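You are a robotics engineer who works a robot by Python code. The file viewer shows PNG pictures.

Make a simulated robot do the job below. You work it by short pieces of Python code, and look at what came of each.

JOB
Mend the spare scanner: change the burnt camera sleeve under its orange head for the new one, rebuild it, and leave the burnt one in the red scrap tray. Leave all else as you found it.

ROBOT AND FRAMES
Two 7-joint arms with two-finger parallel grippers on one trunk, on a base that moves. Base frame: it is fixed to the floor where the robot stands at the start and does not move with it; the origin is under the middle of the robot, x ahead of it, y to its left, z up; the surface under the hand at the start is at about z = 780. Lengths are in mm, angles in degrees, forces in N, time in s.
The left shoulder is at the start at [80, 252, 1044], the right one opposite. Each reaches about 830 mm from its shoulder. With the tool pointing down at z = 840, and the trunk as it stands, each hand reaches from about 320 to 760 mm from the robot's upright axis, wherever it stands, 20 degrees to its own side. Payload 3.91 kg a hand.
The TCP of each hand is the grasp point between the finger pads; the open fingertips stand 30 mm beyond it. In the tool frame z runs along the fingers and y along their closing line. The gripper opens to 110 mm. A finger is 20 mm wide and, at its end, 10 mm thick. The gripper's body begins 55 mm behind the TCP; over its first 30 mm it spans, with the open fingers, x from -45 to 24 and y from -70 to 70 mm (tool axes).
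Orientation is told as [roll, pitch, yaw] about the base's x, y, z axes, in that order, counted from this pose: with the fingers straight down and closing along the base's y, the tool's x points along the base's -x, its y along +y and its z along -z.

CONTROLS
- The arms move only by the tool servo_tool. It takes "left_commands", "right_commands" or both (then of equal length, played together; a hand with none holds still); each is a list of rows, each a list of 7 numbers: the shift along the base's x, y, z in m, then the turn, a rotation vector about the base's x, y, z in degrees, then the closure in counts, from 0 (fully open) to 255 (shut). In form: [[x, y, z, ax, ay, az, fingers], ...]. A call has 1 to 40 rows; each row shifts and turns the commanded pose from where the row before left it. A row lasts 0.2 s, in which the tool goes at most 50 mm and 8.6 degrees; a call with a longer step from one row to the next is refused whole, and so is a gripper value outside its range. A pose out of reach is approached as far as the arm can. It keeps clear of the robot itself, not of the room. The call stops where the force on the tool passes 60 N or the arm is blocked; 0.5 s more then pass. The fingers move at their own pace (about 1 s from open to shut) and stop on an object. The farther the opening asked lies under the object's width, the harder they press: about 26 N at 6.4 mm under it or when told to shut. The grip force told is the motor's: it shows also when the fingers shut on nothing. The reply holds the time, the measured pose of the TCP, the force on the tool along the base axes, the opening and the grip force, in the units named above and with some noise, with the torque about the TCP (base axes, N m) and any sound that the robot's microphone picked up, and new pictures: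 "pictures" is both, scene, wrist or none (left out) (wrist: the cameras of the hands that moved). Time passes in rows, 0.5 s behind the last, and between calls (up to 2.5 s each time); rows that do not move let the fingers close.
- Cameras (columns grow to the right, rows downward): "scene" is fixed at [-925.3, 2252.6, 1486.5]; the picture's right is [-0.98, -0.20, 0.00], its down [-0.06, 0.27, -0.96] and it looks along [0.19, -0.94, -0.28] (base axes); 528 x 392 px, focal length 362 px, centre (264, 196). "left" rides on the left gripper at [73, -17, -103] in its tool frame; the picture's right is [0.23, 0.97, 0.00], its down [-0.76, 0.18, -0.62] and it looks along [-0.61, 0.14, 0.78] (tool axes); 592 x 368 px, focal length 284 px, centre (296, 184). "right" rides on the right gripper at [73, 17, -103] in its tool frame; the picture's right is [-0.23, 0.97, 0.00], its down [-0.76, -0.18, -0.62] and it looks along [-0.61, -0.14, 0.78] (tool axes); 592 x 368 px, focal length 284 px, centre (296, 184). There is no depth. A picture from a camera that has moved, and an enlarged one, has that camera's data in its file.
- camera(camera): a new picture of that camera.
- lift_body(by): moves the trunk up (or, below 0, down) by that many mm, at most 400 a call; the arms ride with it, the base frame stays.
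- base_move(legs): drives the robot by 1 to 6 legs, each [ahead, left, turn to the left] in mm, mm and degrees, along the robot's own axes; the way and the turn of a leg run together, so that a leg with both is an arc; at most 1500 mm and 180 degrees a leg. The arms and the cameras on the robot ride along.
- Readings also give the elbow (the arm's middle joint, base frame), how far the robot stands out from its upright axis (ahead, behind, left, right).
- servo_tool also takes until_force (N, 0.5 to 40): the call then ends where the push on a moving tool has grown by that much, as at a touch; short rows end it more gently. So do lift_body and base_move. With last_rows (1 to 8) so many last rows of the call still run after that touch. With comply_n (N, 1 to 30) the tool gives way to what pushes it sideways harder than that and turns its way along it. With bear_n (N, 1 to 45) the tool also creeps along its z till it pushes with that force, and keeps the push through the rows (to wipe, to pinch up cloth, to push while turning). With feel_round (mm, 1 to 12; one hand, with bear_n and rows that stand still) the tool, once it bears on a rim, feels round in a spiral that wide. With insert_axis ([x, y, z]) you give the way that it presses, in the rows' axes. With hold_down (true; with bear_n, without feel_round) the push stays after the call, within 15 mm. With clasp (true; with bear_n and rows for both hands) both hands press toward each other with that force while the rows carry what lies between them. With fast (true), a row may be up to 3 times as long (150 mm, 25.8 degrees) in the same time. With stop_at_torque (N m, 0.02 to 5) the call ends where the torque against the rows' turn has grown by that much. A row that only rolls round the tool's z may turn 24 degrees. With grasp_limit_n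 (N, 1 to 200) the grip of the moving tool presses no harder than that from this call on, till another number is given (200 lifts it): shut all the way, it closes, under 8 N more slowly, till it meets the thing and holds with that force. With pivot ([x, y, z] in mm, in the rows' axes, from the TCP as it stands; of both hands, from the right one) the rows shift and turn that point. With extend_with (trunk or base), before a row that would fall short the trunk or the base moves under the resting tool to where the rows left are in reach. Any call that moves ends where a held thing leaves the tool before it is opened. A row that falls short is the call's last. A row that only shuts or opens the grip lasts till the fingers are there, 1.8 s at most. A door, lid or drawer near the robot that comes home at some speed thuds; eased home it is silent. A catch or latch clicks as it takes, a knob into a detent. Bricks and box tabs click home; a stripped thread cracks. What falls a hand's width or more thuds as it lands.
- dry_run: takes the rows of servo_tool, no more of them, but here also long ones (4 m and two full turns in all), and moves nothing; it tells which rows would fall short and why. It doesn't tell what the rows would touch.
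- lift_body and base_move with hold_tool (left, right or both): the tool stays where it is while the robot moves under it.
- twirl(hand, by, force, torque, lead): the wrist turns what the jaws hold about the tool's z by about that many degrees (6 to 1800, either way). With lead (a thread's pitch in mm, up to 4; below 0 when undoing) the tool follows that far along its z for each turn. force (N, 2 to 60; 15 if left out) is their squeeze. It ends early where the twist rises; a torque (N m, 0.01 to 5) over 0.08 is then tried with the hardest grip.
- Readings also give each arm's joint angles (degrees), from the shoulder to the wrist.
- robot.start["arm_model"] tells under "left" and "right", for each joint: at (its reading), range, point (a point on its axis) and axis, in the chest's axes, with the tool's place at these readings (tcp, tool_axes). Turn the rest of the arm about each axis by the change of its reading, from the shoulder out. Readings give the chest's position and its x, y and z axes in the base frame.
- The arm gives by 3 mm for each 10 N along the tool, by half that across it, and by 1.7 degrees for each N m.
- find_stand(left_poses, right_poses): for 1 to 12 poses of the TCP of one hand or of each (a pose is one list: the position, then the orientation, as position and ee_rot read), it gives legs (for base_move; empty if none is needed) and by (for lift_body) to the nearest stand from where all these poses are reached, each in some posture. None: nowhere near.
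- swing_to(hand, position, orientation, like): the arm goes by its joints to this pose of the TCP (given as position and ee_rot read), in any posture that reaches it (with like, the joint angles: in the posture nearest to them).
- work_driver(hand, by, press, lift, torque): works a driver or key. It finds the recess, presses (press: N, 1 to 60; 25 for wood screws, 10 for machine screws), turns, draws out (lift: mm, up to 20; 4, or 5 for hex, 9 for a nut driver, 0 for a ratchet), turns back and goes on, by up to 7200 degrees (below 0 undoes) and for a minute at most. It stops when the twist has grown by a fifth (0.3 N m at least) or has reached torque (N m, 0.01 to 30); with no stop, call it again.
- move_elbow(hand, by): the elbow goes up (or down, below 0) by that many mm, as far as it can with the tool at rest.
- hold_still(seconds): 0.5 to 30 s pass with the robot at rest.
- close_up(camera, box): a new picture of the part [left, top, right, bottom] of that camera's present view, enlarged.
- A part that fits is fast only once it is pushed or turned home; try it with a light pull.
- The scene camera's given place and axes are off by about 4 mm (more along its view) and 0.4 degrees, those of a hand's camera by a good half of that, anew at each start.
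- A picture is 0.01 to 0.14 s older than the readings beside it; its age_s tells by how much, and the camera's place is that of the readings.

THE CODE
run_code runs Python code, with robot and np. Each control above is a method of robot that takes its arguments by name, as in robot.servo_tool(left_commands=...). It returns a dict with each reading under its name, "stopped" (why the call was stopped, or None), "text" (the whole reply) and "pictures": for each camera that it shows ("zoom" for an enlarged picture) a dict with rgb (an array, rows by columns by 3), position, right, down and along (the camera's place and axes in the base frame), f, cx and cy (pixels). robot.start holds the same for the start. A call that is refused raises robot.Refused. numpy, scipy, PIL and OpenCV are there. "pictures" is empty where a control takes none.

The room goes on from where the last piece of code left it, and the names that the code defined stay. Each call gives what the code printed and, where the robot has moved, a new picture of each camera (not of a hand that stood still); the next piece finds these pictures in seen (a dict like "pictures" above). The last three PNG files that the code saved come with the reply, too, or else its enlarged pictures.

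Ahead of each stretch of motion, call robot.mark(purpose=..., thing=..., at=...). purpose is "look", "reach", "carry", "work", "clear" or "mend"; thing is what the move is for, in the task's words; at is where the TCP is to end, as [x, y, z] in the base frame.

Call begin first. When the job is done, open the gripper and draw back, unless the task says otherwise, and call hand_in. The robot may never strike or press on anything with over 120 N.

Request:
begin()

```text
The code runs in /workdir/runs/start0.
time_s: 0.0
left_position: [400.5, 233.9, 1163.3]
left_ee_rot: [0.1, -0.1, 0.1]
left_force: [-0.8, -0.7, 0.2]
left_moment: [-0.02, -0.01, -0.01]
left_opening: 110.0
left_finger_force: 0.1
left_joint angles: [13.2, 139.7, 54.5, 102.8, 140.3, -97.3, 49.1]
left_elbow: [187.5, 449.3, 1289.8]
right_position: [402.2, -158.6, 1097.0]
right_ee_rot: [0.0, 0.0, 0.1]
right_force: [-0.3, 1.0, 0.5]
right_moment: [0.01, 0.0, 0.01]
right_opening: 110.0
right_finger_force: 0.0
right_joint angles: [141.4, 36.1, -66.4, 110.6, -61.9, 115.2, -96.0]
right_elbow: [347.1, -424.3, 1143.8]
trunk travel left (down, up): [-305.0, 209.0]
robot x, y, heading: [1.8, -2.4, 0.0]
stands out: [454.0, 315.0, 528.0, 499.0]
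chest position: [63.6, -0.5, 1055.1]
chest axes: [[0.8356, 0.0, -0.5494], [0.0, 1.0, 0.0], [0.5494, 0.0, 0.8356]]
at 0 s; pictures: scene, right, left
```

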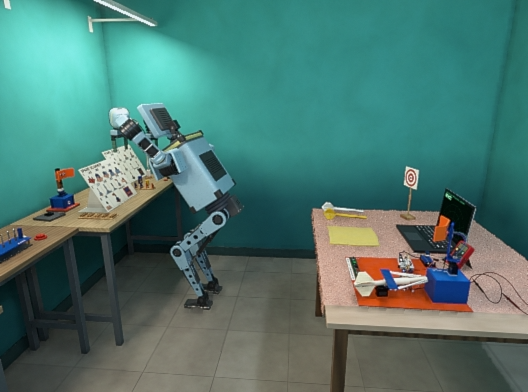

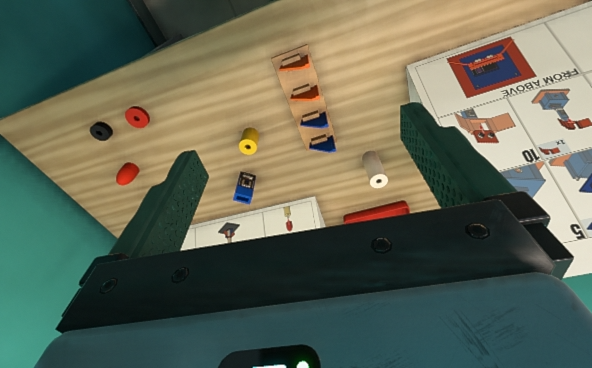

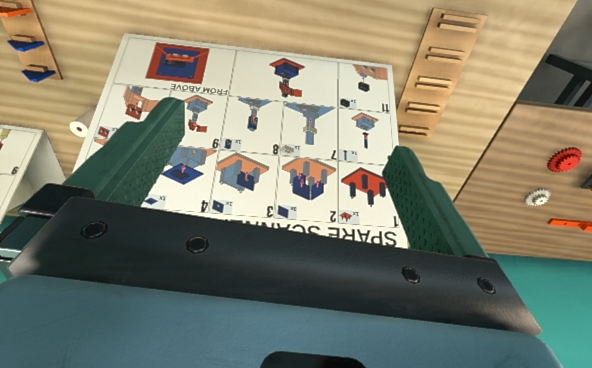

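```python
from PIL import Image
import os
print(os.getcwd())
print(robot.start.keys())
def save(p,name):
    Image.fromarray(p['rgb']).save(name)
def zoom(cam,box,name):
    r=robot.close_up(camera=cam,box=box)
    p=r['pictures']['zoom']; save(p,name); return p
z1=zoom('scene',[0,140,132,260],'z1.png')
z2=zoom('scene',[60,130,180,230],'z2.png')
z3=zoom('scene',[320,160,528,330],'z3.png')
print(z1['rgb'].shape, {k:v for k,v in z1.items() if k!='rgb'})
print(robot.start['arm_model'])
```

```text
/workdir/runs/start0
dict_keys(['stopped', 'text', 'time_s', 'left_position', 'left_ee_rot', 'left_force', 'left_moment', 'left_opening', 'left_finger_force', 'left_joint angles', 'left_elbow', 'right_position', 'right_ee_rot', 'right_force', 'right_moment', 'right_opening', 'right_finger_force', 'right_joint angles', 'right_elbow', 'trunk travel left (down, up)', 'robot x, y, heading', 'stands out', 'chest position', 'chest axes', 'pictures', 'arm_model'])
(392, 528, 3) {'position': array([-925.3, 2252.6, 1486.5]), 'right': array([-0.9794, -0.202 ,  0.    ]), 'down': array([-0.056 ,  0.2717, -0.9607]), 'along': array([ 0.1941, -0.9409, -0.2774]), 'f': 1182.3, 'cx': 862.4, 'cy': 182.9, 'age_s': 0.085}
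{'left': {'at': [13.2, 139.66, 54.45, 102.81, 140.28, -97.32, 49.06], 'range': [[-66.0, 170.0], [-23.0, 147.0], [-147.0, 147.0], [2.0, 144.0], [-164.0, 164.0], [-115.0, 115.0], [-172.0, 172.0]], 'point': [[20.0, 182.0, 0.0], [20.0, 252.0, 0.0], [2.6, 316.6, 74.1], [-24.5, 448.8, 266.3], [19.9, 390.1, 338.0], [118.7, 233.8, 435.1], [149.0, 233.7, 389.2]], 'axis': [[0.0, -1.0, 0.0], [0.9736, 0.0, 0.2283], [0.174, -0.6473, -0.7421], [0.8781, 0.4431, -0.1807], [-0.4733, 0.7483, -0.4649], [-0.6302, -0.6563, -0.4149], [-0.5502, 0.0004, 0.835]], 'slides': [False, False, False, False, False, False, False], 'tcp': [223.3, 233.7, 276.5], 'tool_axes': [[-0.835, -0.0014, -0.5502], [-0.0009, 1.0, -0.0011], [0.5502, -0.0004, -0.835]]}, 'right': {'at': [141.36, 36.13, -66.39, 110.57, -61.88, 115.16, -96.04], 'range': [[-66.0, 170.0], [-23.0, 147.0], [-147.0, 147.0], [2.0, 144.0], [-164.0, 164.0], [-115.0, 115.0], [-172.0, 172.0]], 'point': [[20.0, -182.0, 0.0], [20.0, -252.0, 0.0], [70.4, -310.9, 63.0], [188.6, -426.0, 230.1], [187.8, -346.3, 295.0], [155.6, -158.3, 380.1], [185.9, -158.3, 334.2]], 'axis': [[0.0, -1.0, 0.0], [0.7811, 0.0, -0.6244], [0.5043, -0.5896, 0.6309], [-0.8632, -0.3234, 0.3877], [-0.1542, 0.9001, 0.4075], [-0.8309, 0.1051, -0.5464], [0.5494, 0.0, -0.8355]], 'slides': [False, False, False, False, False, False, False], 'tcp': [260.0, -158.3, 221.4], 'tool_axes': [[-0.8355, -0.0001, -0.5494], [-0.0001, 1.0, 0.0], [0.5494, 0.0, -0.8355]]}}
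at 0 s; pictures: z1.png, z2.png, z3.png
```

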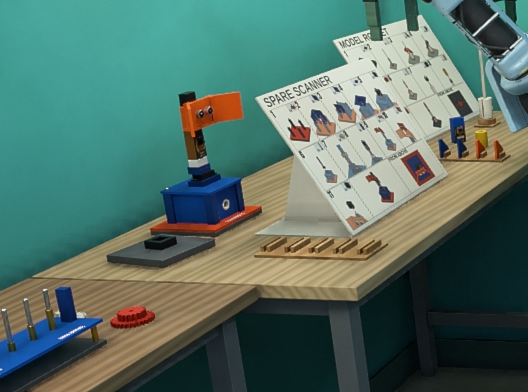

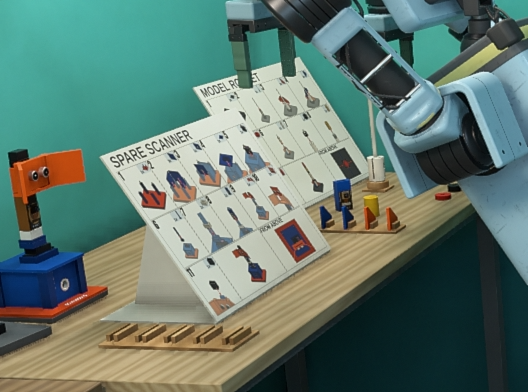

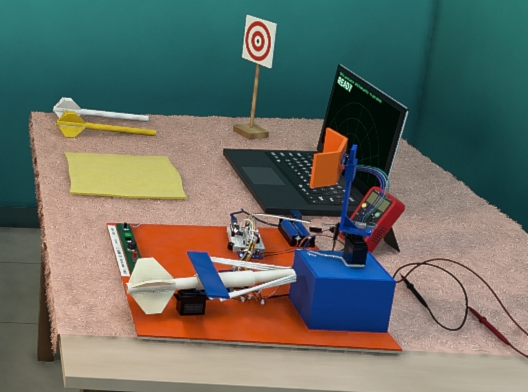

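```python
def big(p,name,s=2,rot=0):
    im=Image.fromarray(p['rgb'])
    if rot: im=im.rotate(rot,expand=True)
    im=im.resize((int(im.width*s),int(im.height*s)),Image.LANCZOS); im.save(name)
def zoom(cam,box,name,s=2,rot=0):
    r=robot.close_up(camera=cam,box=box)
    p=r['pictures']['zoom']; big(p,name,s,rot); return p
z1=zoom('scene',[25,158,113,224],'z1.png')
z2=zoom('scene',[70,152,158,218],'z2.png')
z3=zoom('left',[70,25,420,250],'z3.png',2,180)
```

```text
at 0 s; pictures: z1.png, z2.png, z3.png
```

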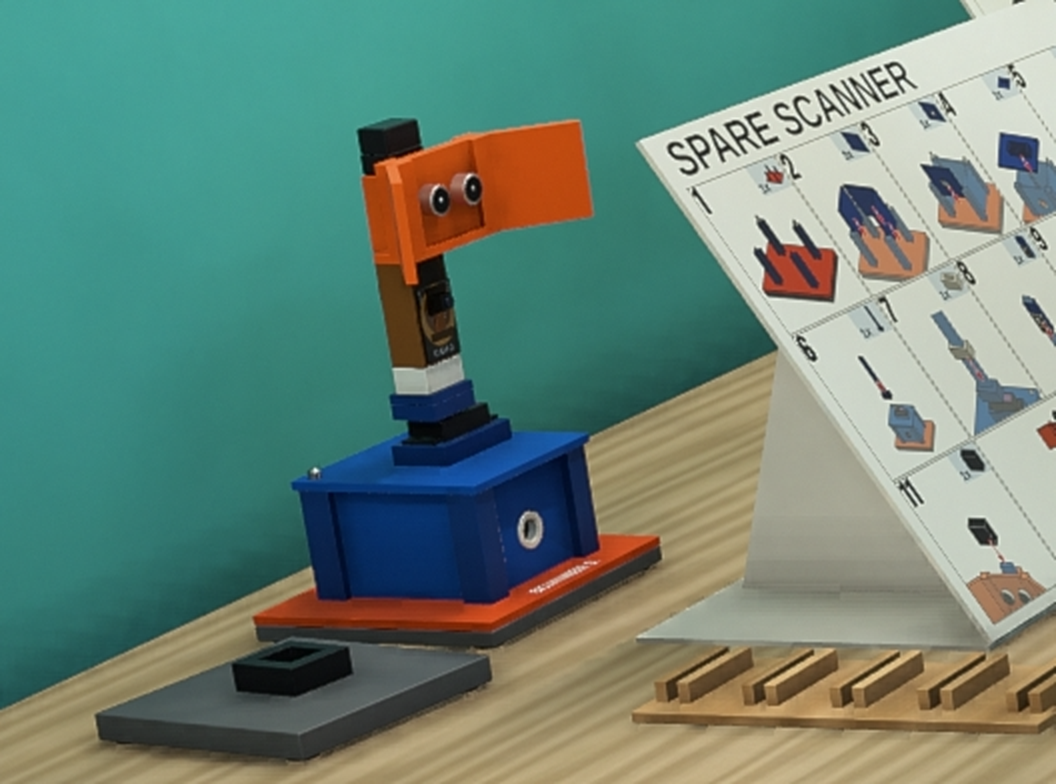

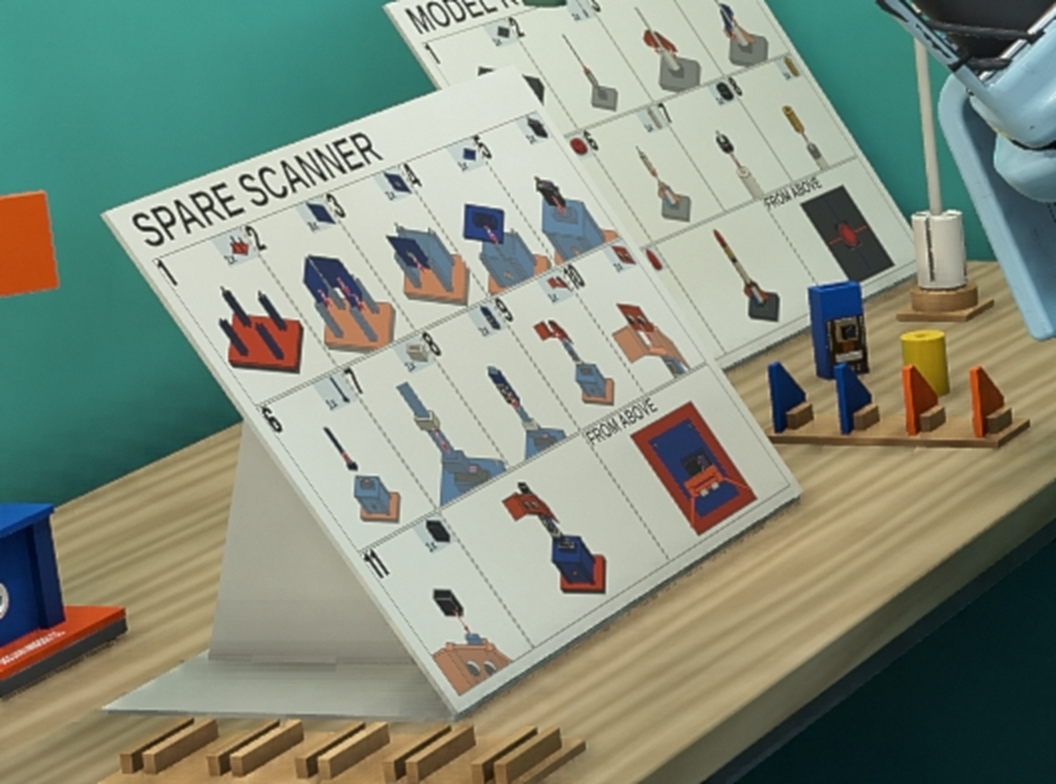

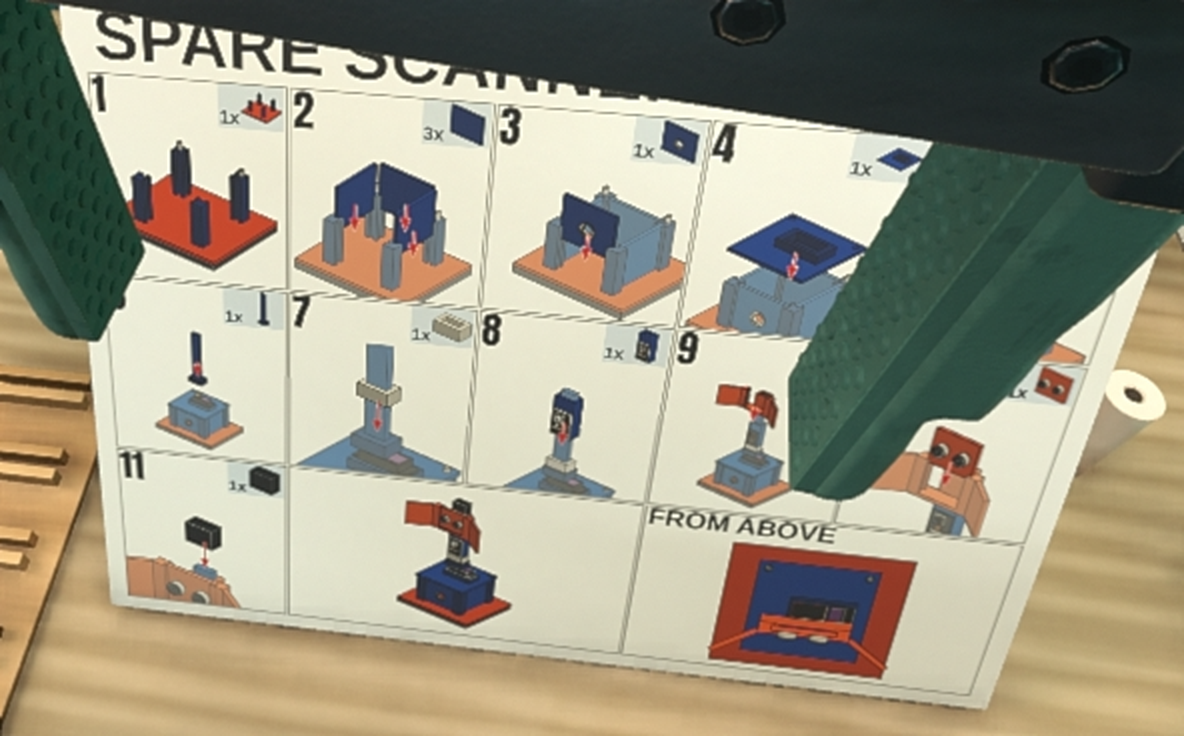

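```python
z1=zoom('left',[225,85,345,165],'z1.png',2,180)
z2=zoom('left',[130,35,250,115],'z2.png',2,180)
z3=zoom('left',[255,45,395,135],'z3.png',2,180)
```

```text
at 0 s; pictures: z1.png, z2.png, z3.png
```

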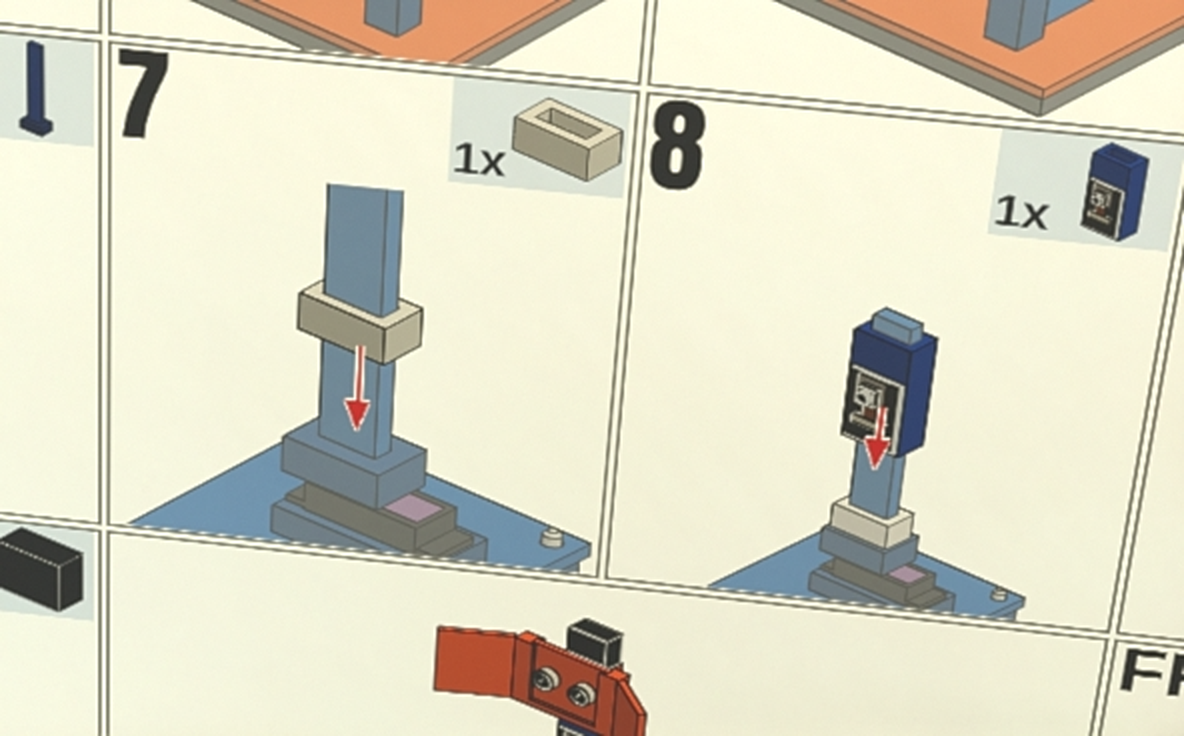

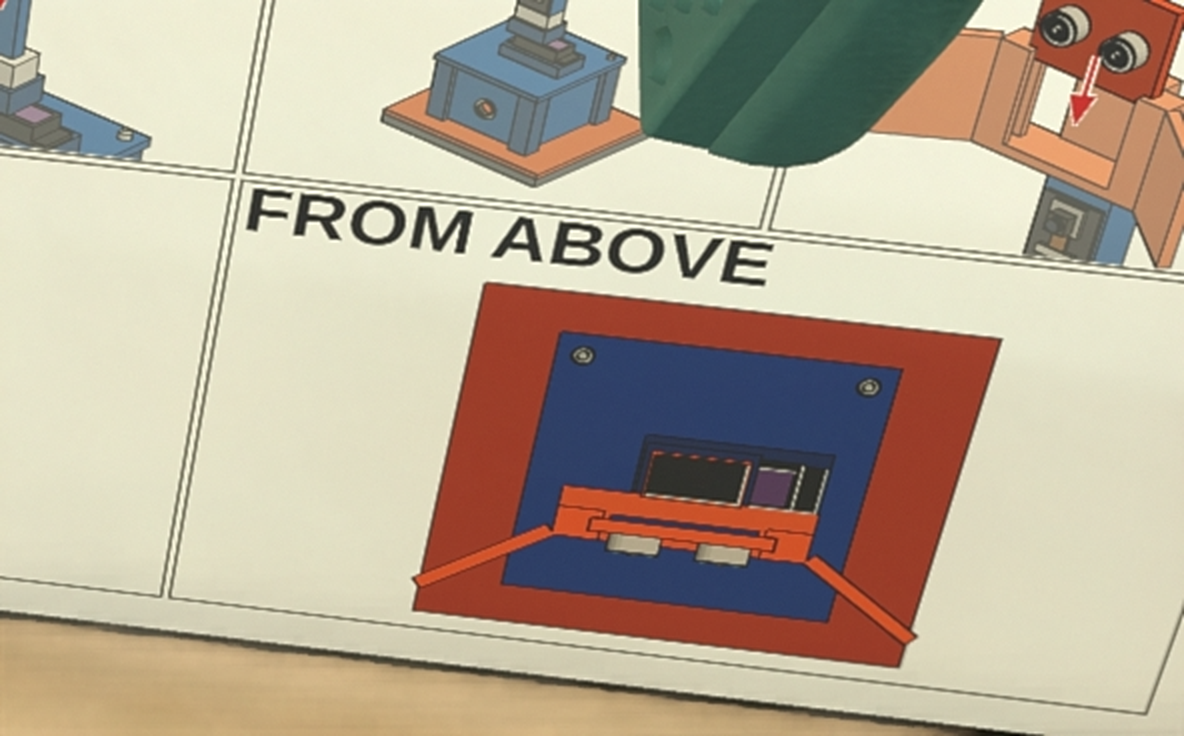

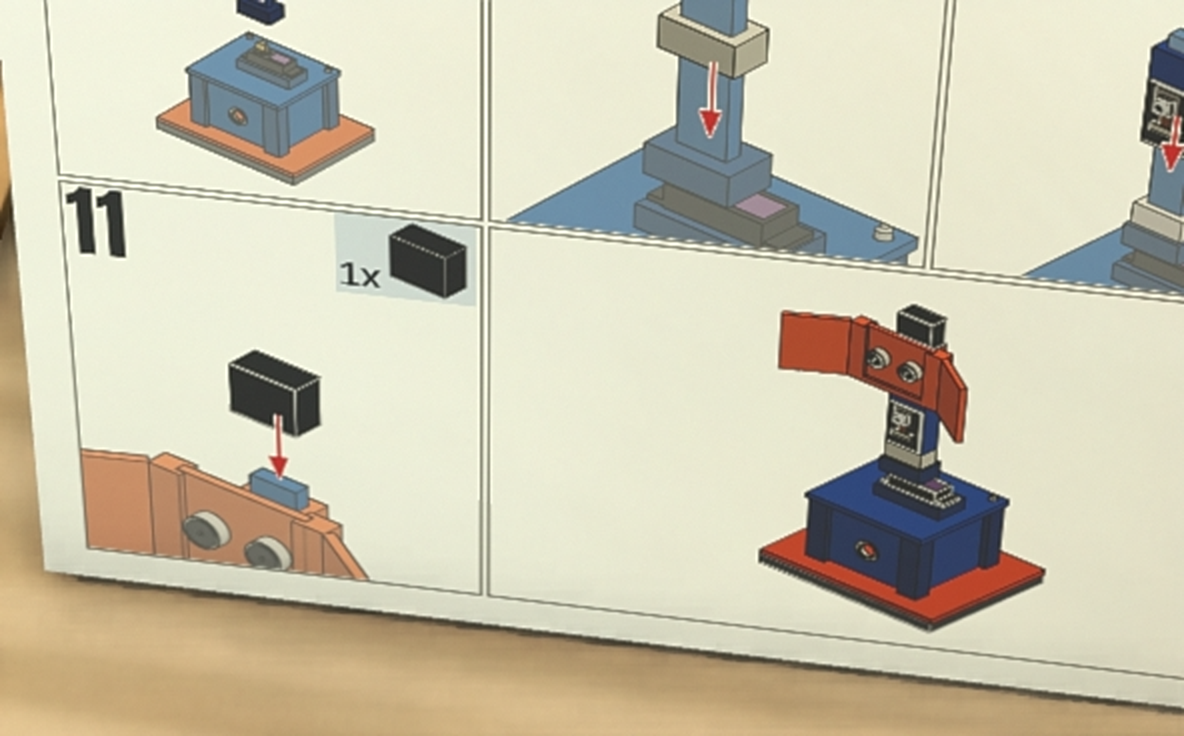

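```python
z1=zoom('left',[110,75,230,155],'z1.png',2,180)
z2=zoom('right',[200,150,300,215],'z2.png',2,180)
z3=zoom('right',[190,90,440,250],'z3.png',2,180)
```

```text
at 0 s; pictures: z1.png, z2.png, z3.png
```

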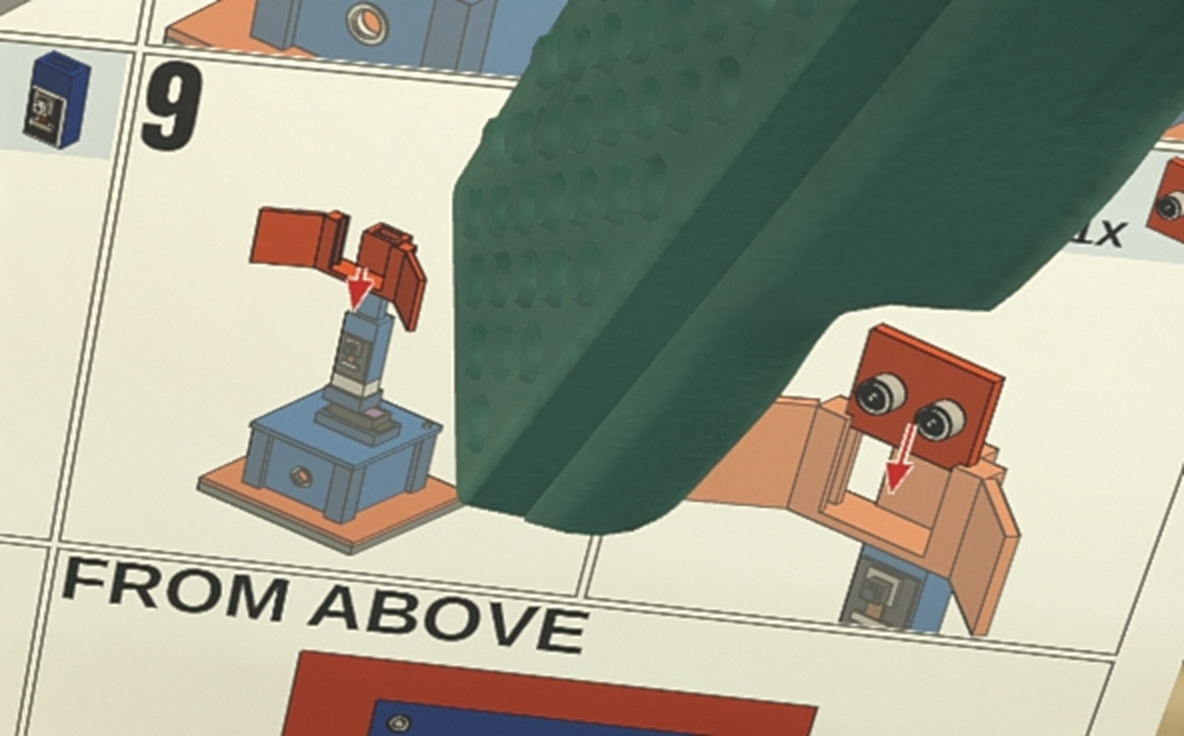

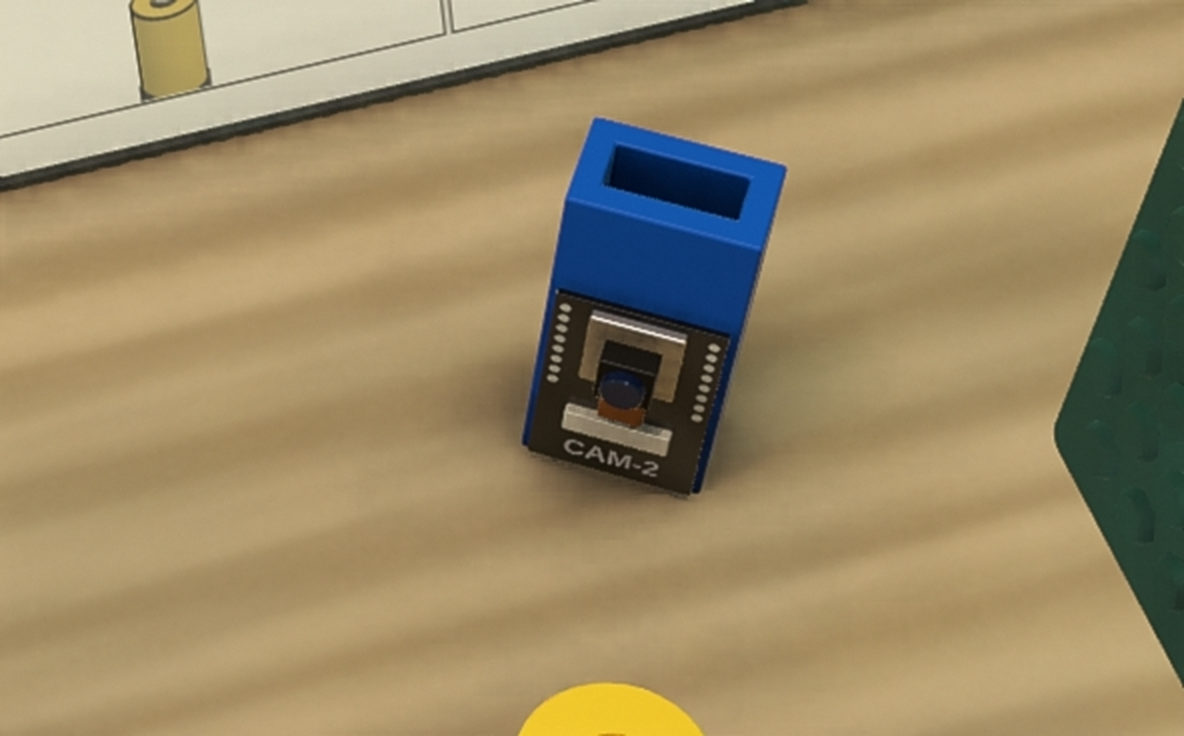

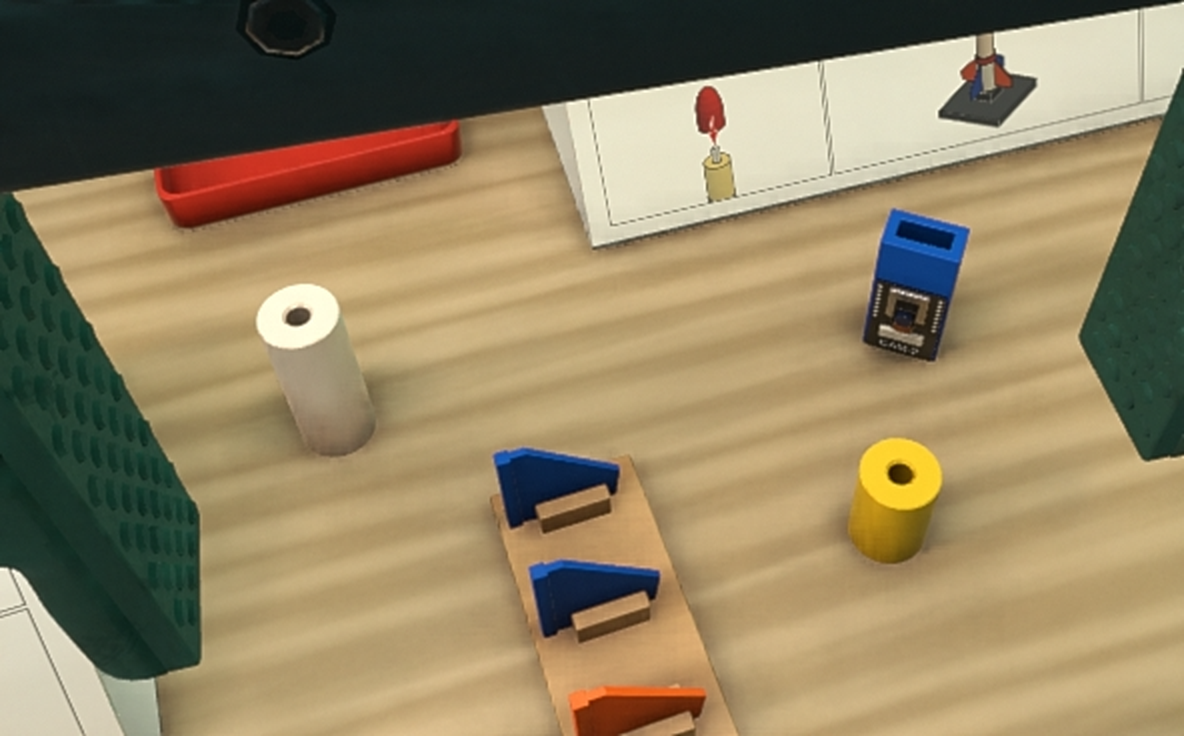

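```python
from scipy.spatial.transform import Rotation as Rot
np.set_printoptions(precision=2,suppress=True,linewidth=150)
def ray(p,u,v):
    d=p['along']+p['right']*(u-p['cx'])/p['f']+p['down']*(v-p['cy'])/p['f']
    return np.array(p['position'],float), d/np.linalg.norm(d)
def onz(p,u,v,z):
    o,d=ray(p,u,v); return o+d*(z-o[2])/d[2]
def proj(p,X):
    q=np.array(X,float)-p['position']; w=q@p['along']
    return np.stack([p['cx']+p['f']*(q@p['right'])/w, p['cy']+p['f']*(q@p['down'])/w],-1)
def tri(rays):
    A=np.zeros((3,3));b=np.zeros(3)
    for o,d in rays:
        M=np.eye(3)-np.outer(d,d);A+=M;b+=M@o
    X=np.linalg.solve(A,b)
    return X,[round(float(np.linalg.norm(np.cross(X-o,d))),2) for o,d in rays]
def px(p,x,y,s=2,rot=0):
    h,w=p['rgb'].shape[:2]
    u,v=x/s,y/s
    if rot==180: u,v=w-u,h-v
    return u,v
P_sl=z2; P_r3=z3
S=robot.start['pictures']
for k in S: print(k,{a:b for a,b in S[k].items() if a!='rgb'})
print('sleeve bottom',onz(P_sl,*px(P_sl,524,443,2,180),780),onz(P_sl,*px(P_sl,700,492,2,180),780))
for z in (835,840,845):
    print(z,[onz(P_sl,*px(P_sl,x,y,2,180),z) for x,y in [(597,119),(786,166),(759,248),(567,198)]])
print('tray',onz(P_r3,*px(P_r3,180,226,2,180),780),onz(P_r3,*px(P_r3,460,157,2,180),780))
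print('white',onz(P_r3,*px(P_r3,338,425,2,180),780),'yellow',onz(P_r3,*px(P_r3,888,530,2,180),780))
print('rocket sheet corner',onz(P_r3,*px(P_r3,594,248,2,180),780))
L=S['left']
for n,(u,v) in dict(sheetR=(125,34),sheetL=(393,65),rack1=(433,8),rack2=(487,15),rack3=(428,137)).items(): print(n,onz(L,u,v,780))
Z1=zoom('scene',[25,158,113,224],'z1.png')
for n,(x,y) in dict(b1=(257,640),b2=(497,647),b3=(662,562),g1=(99,741),g2=(310,760),g3=(492,680),sheetfoot=(637,638),sheetc=(990,648)).items(): print(n,onz(Z1,x/2,y/2,780))
Z2=zoom('scene',[115,160,175,205],'z2.png')
Z3=zoom('scene',[36,160,96,216],'z3.png')
```

```text
scene {'position': array([-925.3, 2252.6, 1486.5]), 'right': array([-0.98, -0.2 ,  0.  ]), 'down': array([-0.06,  0.27, -0.96]), 'along': array([ 0.19, -0.94, -0.28]), 'f': 361.9, 'cx': 264.0, 'cy': 196.0, 'age_s': 0.085}
right {'position': array([ 328.5, -142.1, 1198.8]), 'right': array([0.23, 0.97, 0.  ]), 'down': array([ 0.76, -0.18,  0.63]), 'along': array([ 0.61, -0.14, -0.78]), 'f': 284.5, 'cx': 296.0, 'cy': 184.0, 'age_s': 0.064}
left {'position': array([ 327.3,  217.5, 1266.5]), 'right': array([-0.23,  0.97, -0.  ]), 'down': array([0.76, 0.18, 0.62]), 'along': array([ 0.61,  0.14, -0.78]), 'f': 284.5, 'cx': 296.0, 'cy': 184.0, 'age_s': 0.083}
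sleeve bottom [ 620.58 -285.37  780.  ] [ 604.67 -309.86  780.  ]
835 [array([ 639.2, -297. ,  835. ]), array([ 623.42, -321.75,  835.  ]), array([ 608.9 , -311.91,  835.  ]), array([ 624.85, -287.32,  835.  ])]
840 [array([ 634.93, -294.87,  840.  ]), array([ 619.37, -319.29,  840.  ]), array([ 605.05, -309.58,  840.  ]), array([ 620.77, -285.32,  840.  ])]
845 [array([ 630.66, -292.75,  845.  ]), array([ 615.32, -316.82,  845.  ]), array([ 601.19, -307.25,  845.  ]), array([ 616.7 , -283.33,  845.  ])]
tray [747.12 -17.93 780.  ] [ 761.36 -140.78  780.  ]
white [627.99 -77.34 780.  ] yellow [ 537.11 -267.31  780.  ]
rocket sheet corner [ 693.95 -189.43  780.  ]
sheetR [478.24 -18.32 780.  ]
sheetL [425.94 403.49 780.  ]
rack1 [338.49 425.57 780.  ]
rack2 [328.19 508.14 780.  ]
rack3 [533.85 527.48 780.  ]
b1 [801.63 467.45 780.  ]
b2 [672.73 452.31 780.  ]
b3 [687.88 308.43 780.  ]
g1 [759.32 613.73 780.  ]
g2 [640.12 616.04 780.  ]
g3 [638.38 497.71 780.  ]
sheetfoot [612.44 425.14 780.  ]
sheetc [424.65 402.77 780.  ]
at 0 s; pictures: z1.png, z2.png, z3.png
```

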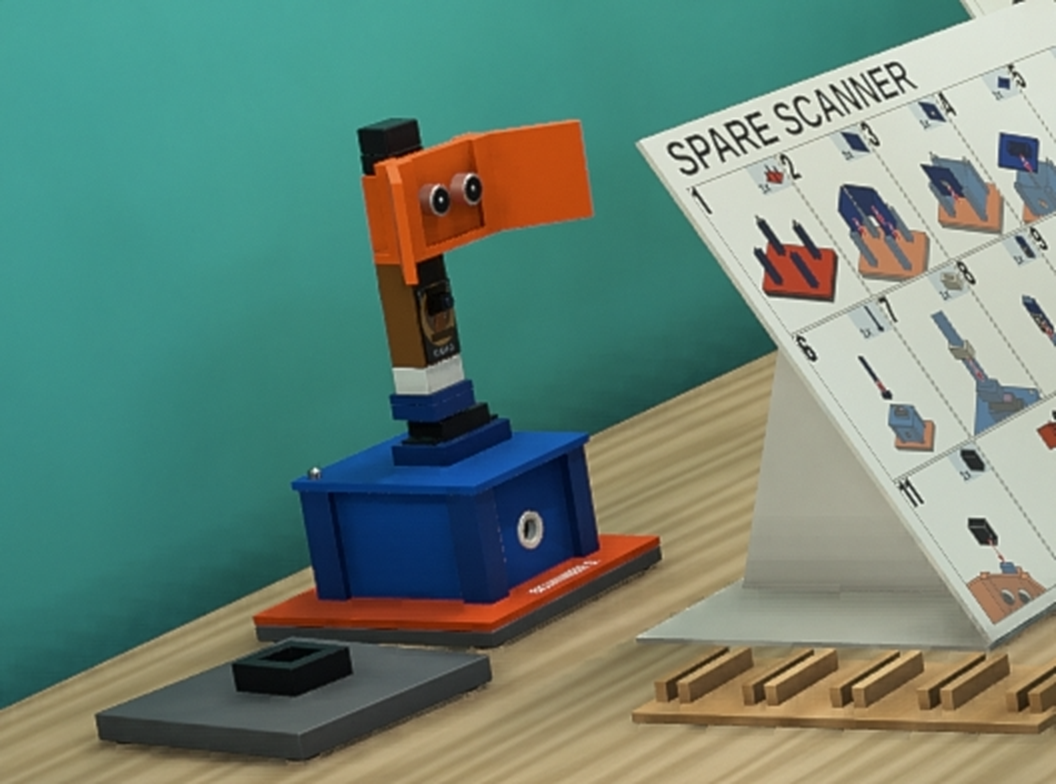

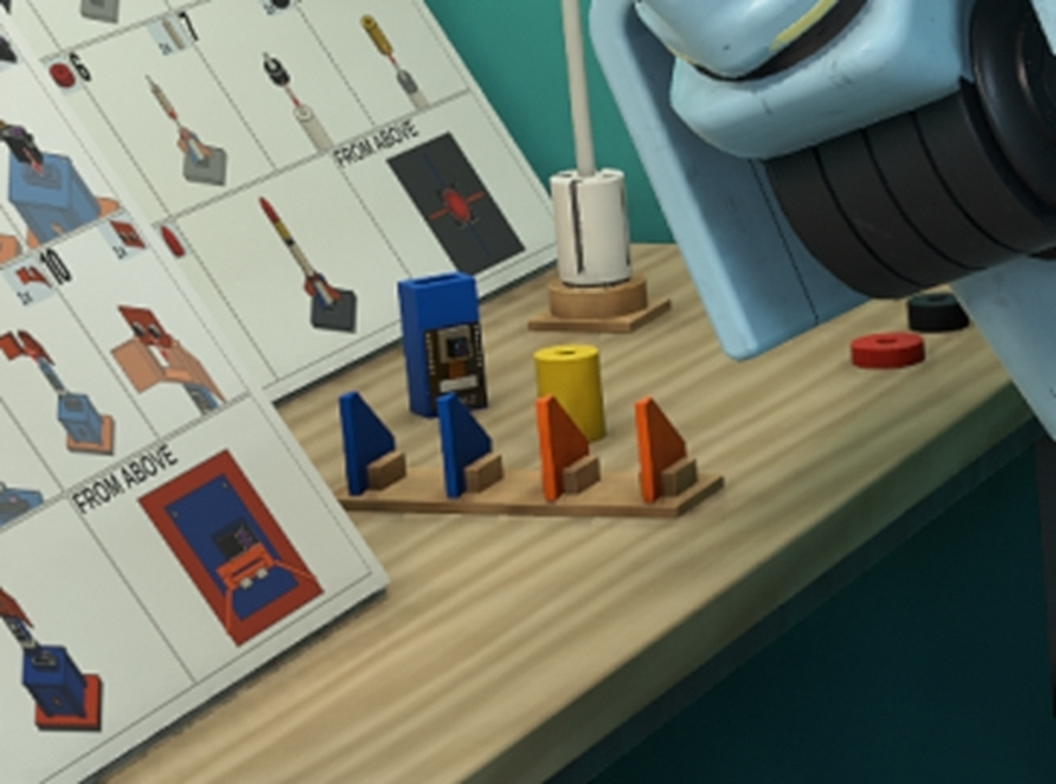

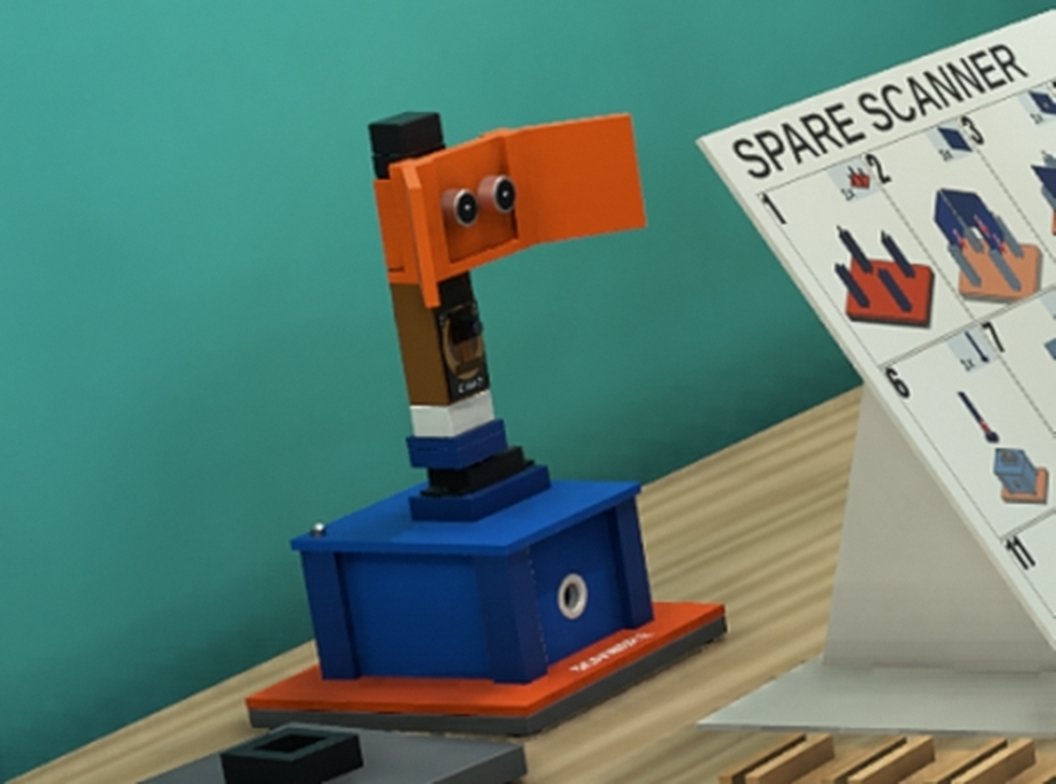

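```python
def onplane(p,u,v,P0,n):
    o,d=ray(p,u,v); n=np.array(n,float); return o+d*((np.array(P0)-o)@n)/(d@n)
th=np.radians(6.8); ex=np.array([np.cos(th),np.sin(th),0]); ey=np.array([-np.sin(th),np.cos(th),0])
c=(np.array([801.63,467.45,780])+np.array([687.88,308.43,780]))/2
print('centre',c)
for n,(x,y) in dict(captopFL=(402,124),captopBL=(369,123),captopFR=(439,113),headtopBL=(375,181),headbotBL=(388,283),slvbotBL=(409,404),slvbotFL=(447,405),whitebotBL=(413,434),footbot=(411,465)).items():
    print(n,onplane(Z3,x/2,y/2,c+ey*25,ey))
# sheet top-left corner
print('sheet TL',onplane(Z3,697/2,137/2,[425,403,780],ey))
Sc=S['scene']
print('table',onz(Sc,89,233,780),onz(Sc,110,229,780),onz(Sc,135,205,780),onz(Sc,165,186,780))
R_=S['right']
print('edge',onz(R_,0,120,780),onz(R_,280,0,780),onz(R_,110,240,780),onz(L,577,0,780),onz(L,515,102,780),onz(L,455,210,780))
Z4=zoom('scene',[80,135,180,210],'z4.png')
Z5=zoom('scene',[90,90,270,320],'z5.png')
for z in (1000,1100):
    print(robot.find_stand(left_poses=[[745,390,z,0,0,7]])['text'])
    print(robot.find_stand(left_poses=[[745,390,z,0,0,7]],right_poses=[[745,390,z,0,0,7]])['text'])
    print(robot.find_stand(left_poses=[[745,390,z,0,0,7]],right_poses=[[745,390,z,0,0,7],[620,-302,850,0,0,-33],[800,-75,860,0,0,7]])['text'])
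```

```text
centre [744.75 387.94 780.  ]
captopFL [ 726.3   410.92 1039.33]
captopBL [ 741.1   412.68 1039.5 ]
captopFR [ 708.85  408.84 1044.45]
headtopBL [ 742.68  412.87 1013.98]
headbotBL [744.36 413.07 968.72]
slvbotBL [743.83 413.01 914.4 ]
slvbotFL [726.5  410.94 914.34]
whitebotBL [744.25 413.06 900.8 ]
footbot [747.51 413.45 886.63]
sheet TL [ 574.03  420.77 1042.19]
table [319.8  718.84 780.  ] [247.21 645.72 780.  ] [345.21 230.96 780.  ] [ 380.28 -262.85  780.  ]
edge [ 420.63 -648.27  780.  ] [ 366.05 -170.65  780.  ] [ 717.68 -659.93  780.  ] [282.  622.4 780. ] [434.56 641.97 780.  ] [695.81 688.82 780.  ]
legs: [[225.0, 0.0, 0.0]]
by: 0.0
legs: [[300.0, 225.0, 0.0], [0.0, 0.0, 15.0]]
by: 100.0
legs: [[300.0, 225.0, 0.0], [0.0, 0.0, 15.0]]
by: 100.0
legs: [[225.0, 75.0, 0.0]]
by: 0.0
legs: [[300.0, 225.0, 0.0], [0.0, 0.0, 15.0]]
by: 100.0
legs: [[300.0, 225.0, 0.0], [0.0, 0.0, 15.0]]
by: 100.0
at 0 s; pictures: scene, z4.png, z5.png
```

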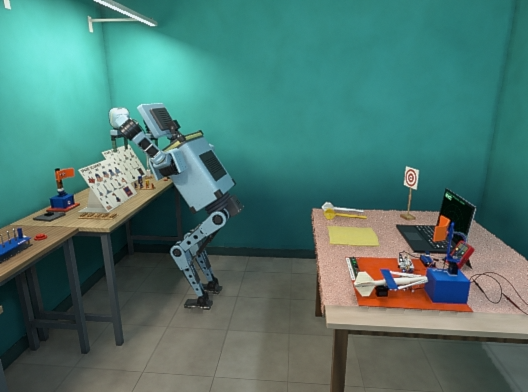

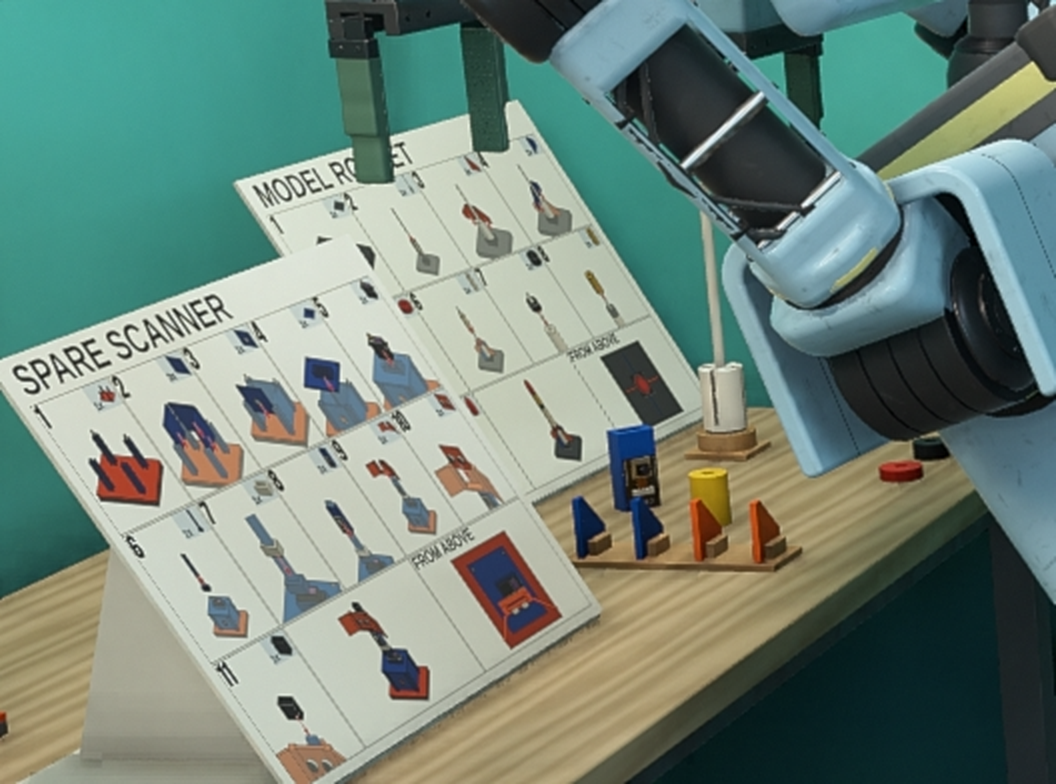

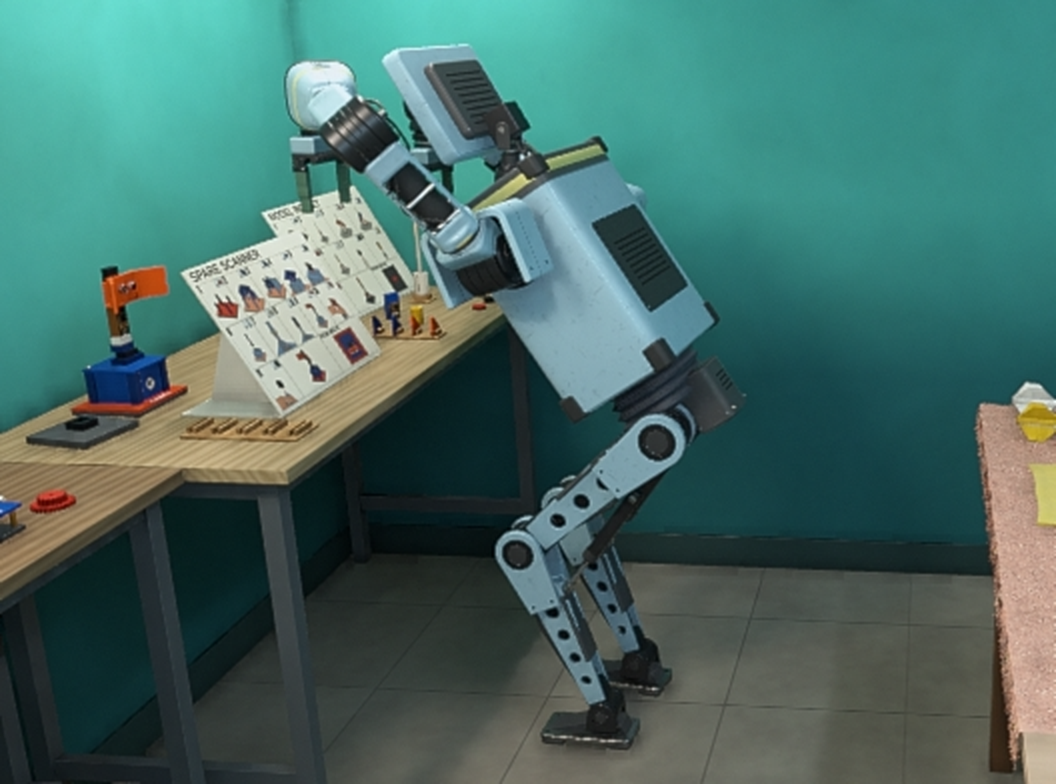

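```python
for n,(x,y,yy) in dict(chestlow=(575,422,150),chestfront=(560,405,150),chestmid=(500,310,150),hip=(656,441,170),knee=(517,551,170),kneefront=(497,550,150),toe=(541,735,150),headfront=(383,52,100),headlow=(440,163,100)).items():
    print(n,onplane(Z5,x/2,y/2,[0,yy,0],[0,1,0]))
AM=robot.start['arm_model']
R0=np.diag([-1.,1,-1])
def Rtool(rpy): return Rot.from_euler('xyz',rpy,degrees=True).as_matrix()@R0
def fk(hand,q):
    m=AM[hand]; R=np.eye(3); t=np.zeros(3); pts=[]
    for i in range(7):
        a=np.array(m['axis'][i]);a=a/np.linalg.norm(a); p=np.array(m['point'][i])
        pts.append(R@p+t)
        Ri=Rot.from_rotvec(a*np.radians(q[i]-m['at'][i])).as_matrix()
        t=t+R@(p-Ri@p); R=R@Ri
    return R@np.array(m['tcp'])+t, R@np.array(m['tool_axes']).T, np.array(pts)
st=robot.start
Rc=np.array(st['chest axes']).T; pc=np.array(st['chest position'])
for h in ('left','right'):
    p,R,pts=fk(h,st[h+'_joint angles']); print(pc+Rc@p,(Rc@R).round(2).tolist(),pc+Rc@pts[3])
# emulate other stands by dry runs
def emu(hand,base,pose):
    Rb=Rot.from_euler('z',base[2],degrees=True).as_matrix()
    p=Rb.T@(np.array(pose[:3],float)-[base[0],base[1],0])
    d=(p-np.array(st[hand+'_position']))/1000
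    r=robot.dry_run(**{hand+'_commands':[[*d,0,0,pose[3]-base[2],0]]})
    return r['text']
for base in ([200,280,7],[220,300,12]):
    print(base)
    for hand,pose in [('right',[740,395,1110,7]),('right',[740,395,980,7]),('right',[620,-302,848,-33]),('right',[800,-75,850,7]),('left',[740,395,1100,7]),('left',[580,580,815,7])]:
        print(hand,pose,emu(hand,base,pose))
Z6=zoom('scene',[0,215,70,267],'z6.png')
```

```text
chestlow [-22.54 150.   718.23]
chestfront [  6.12 150.   750.64]
chestmid [115.91 150.   932.4 ]
hip [-191.41  170.    698.9 ]
knee [107.16 170.   445.6 ]
kneefront [160.34 150.   433.75]
toe [ 93.14 150.    18.14]
headfront [ 337.83  100.   1402.9 ]
headlow [ 241.25  100.   1199.99]
[ 402.04  232.79 1163.68] [[-1.0, -0.0, 0.0], [-0.0, 1.0, -0.0], [-0.0, -0.0, -1.0]] [ 189.46  448.1  1291.23]
[ 402.36 -158.77 1097.36] [[-1.0, -0.0, 0.0], [-0.0, 1.0, -0.0], [-0.0, -0.0, -1.0]] [ 347.63 -426.35 1143.97]
[200, 280, 7]
right [740, 395, 1110, 7] every row is in reach
right [740, 395, 980, 7] every row is in reach
right [620, -302, 848, -33] every row is in reach
right [800, -75, 850, 7] every row is in reach
left [740, 395, 1100, 7] left hand would fall short: row 1 (row 1: joint 2 at its end (1 is at the shoulder); short by 146.0 mm and 0.0 degrees; another posture of the arm reaches the last pose; with extend_with the robot looks for a place from which the rows are in reach)
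left [580, 580, 815, 7] every row is in reach
[220, 300, 12]
right [740, 395, 1110, 7] every row is in reach
right [740, 395, 980, 7] every row is in reach
right [620, -302, 848, -33] every row is in reach
right [800, -75, 850, 7] every row is in reach
left [740, 395, 1100, 7] left hand would fall short: row 1 (row 1: joint 2 at its end (1 is at the shoulder); short by 191.0 mm and 3.0 degrees; another posture of the arm reaches the last pose; with extend_with the robot looks for a place from which the rows are in reach)
left [580, 580, 815, 7] every row is in reach
at 0 s; pictures: scene, z6.png
```

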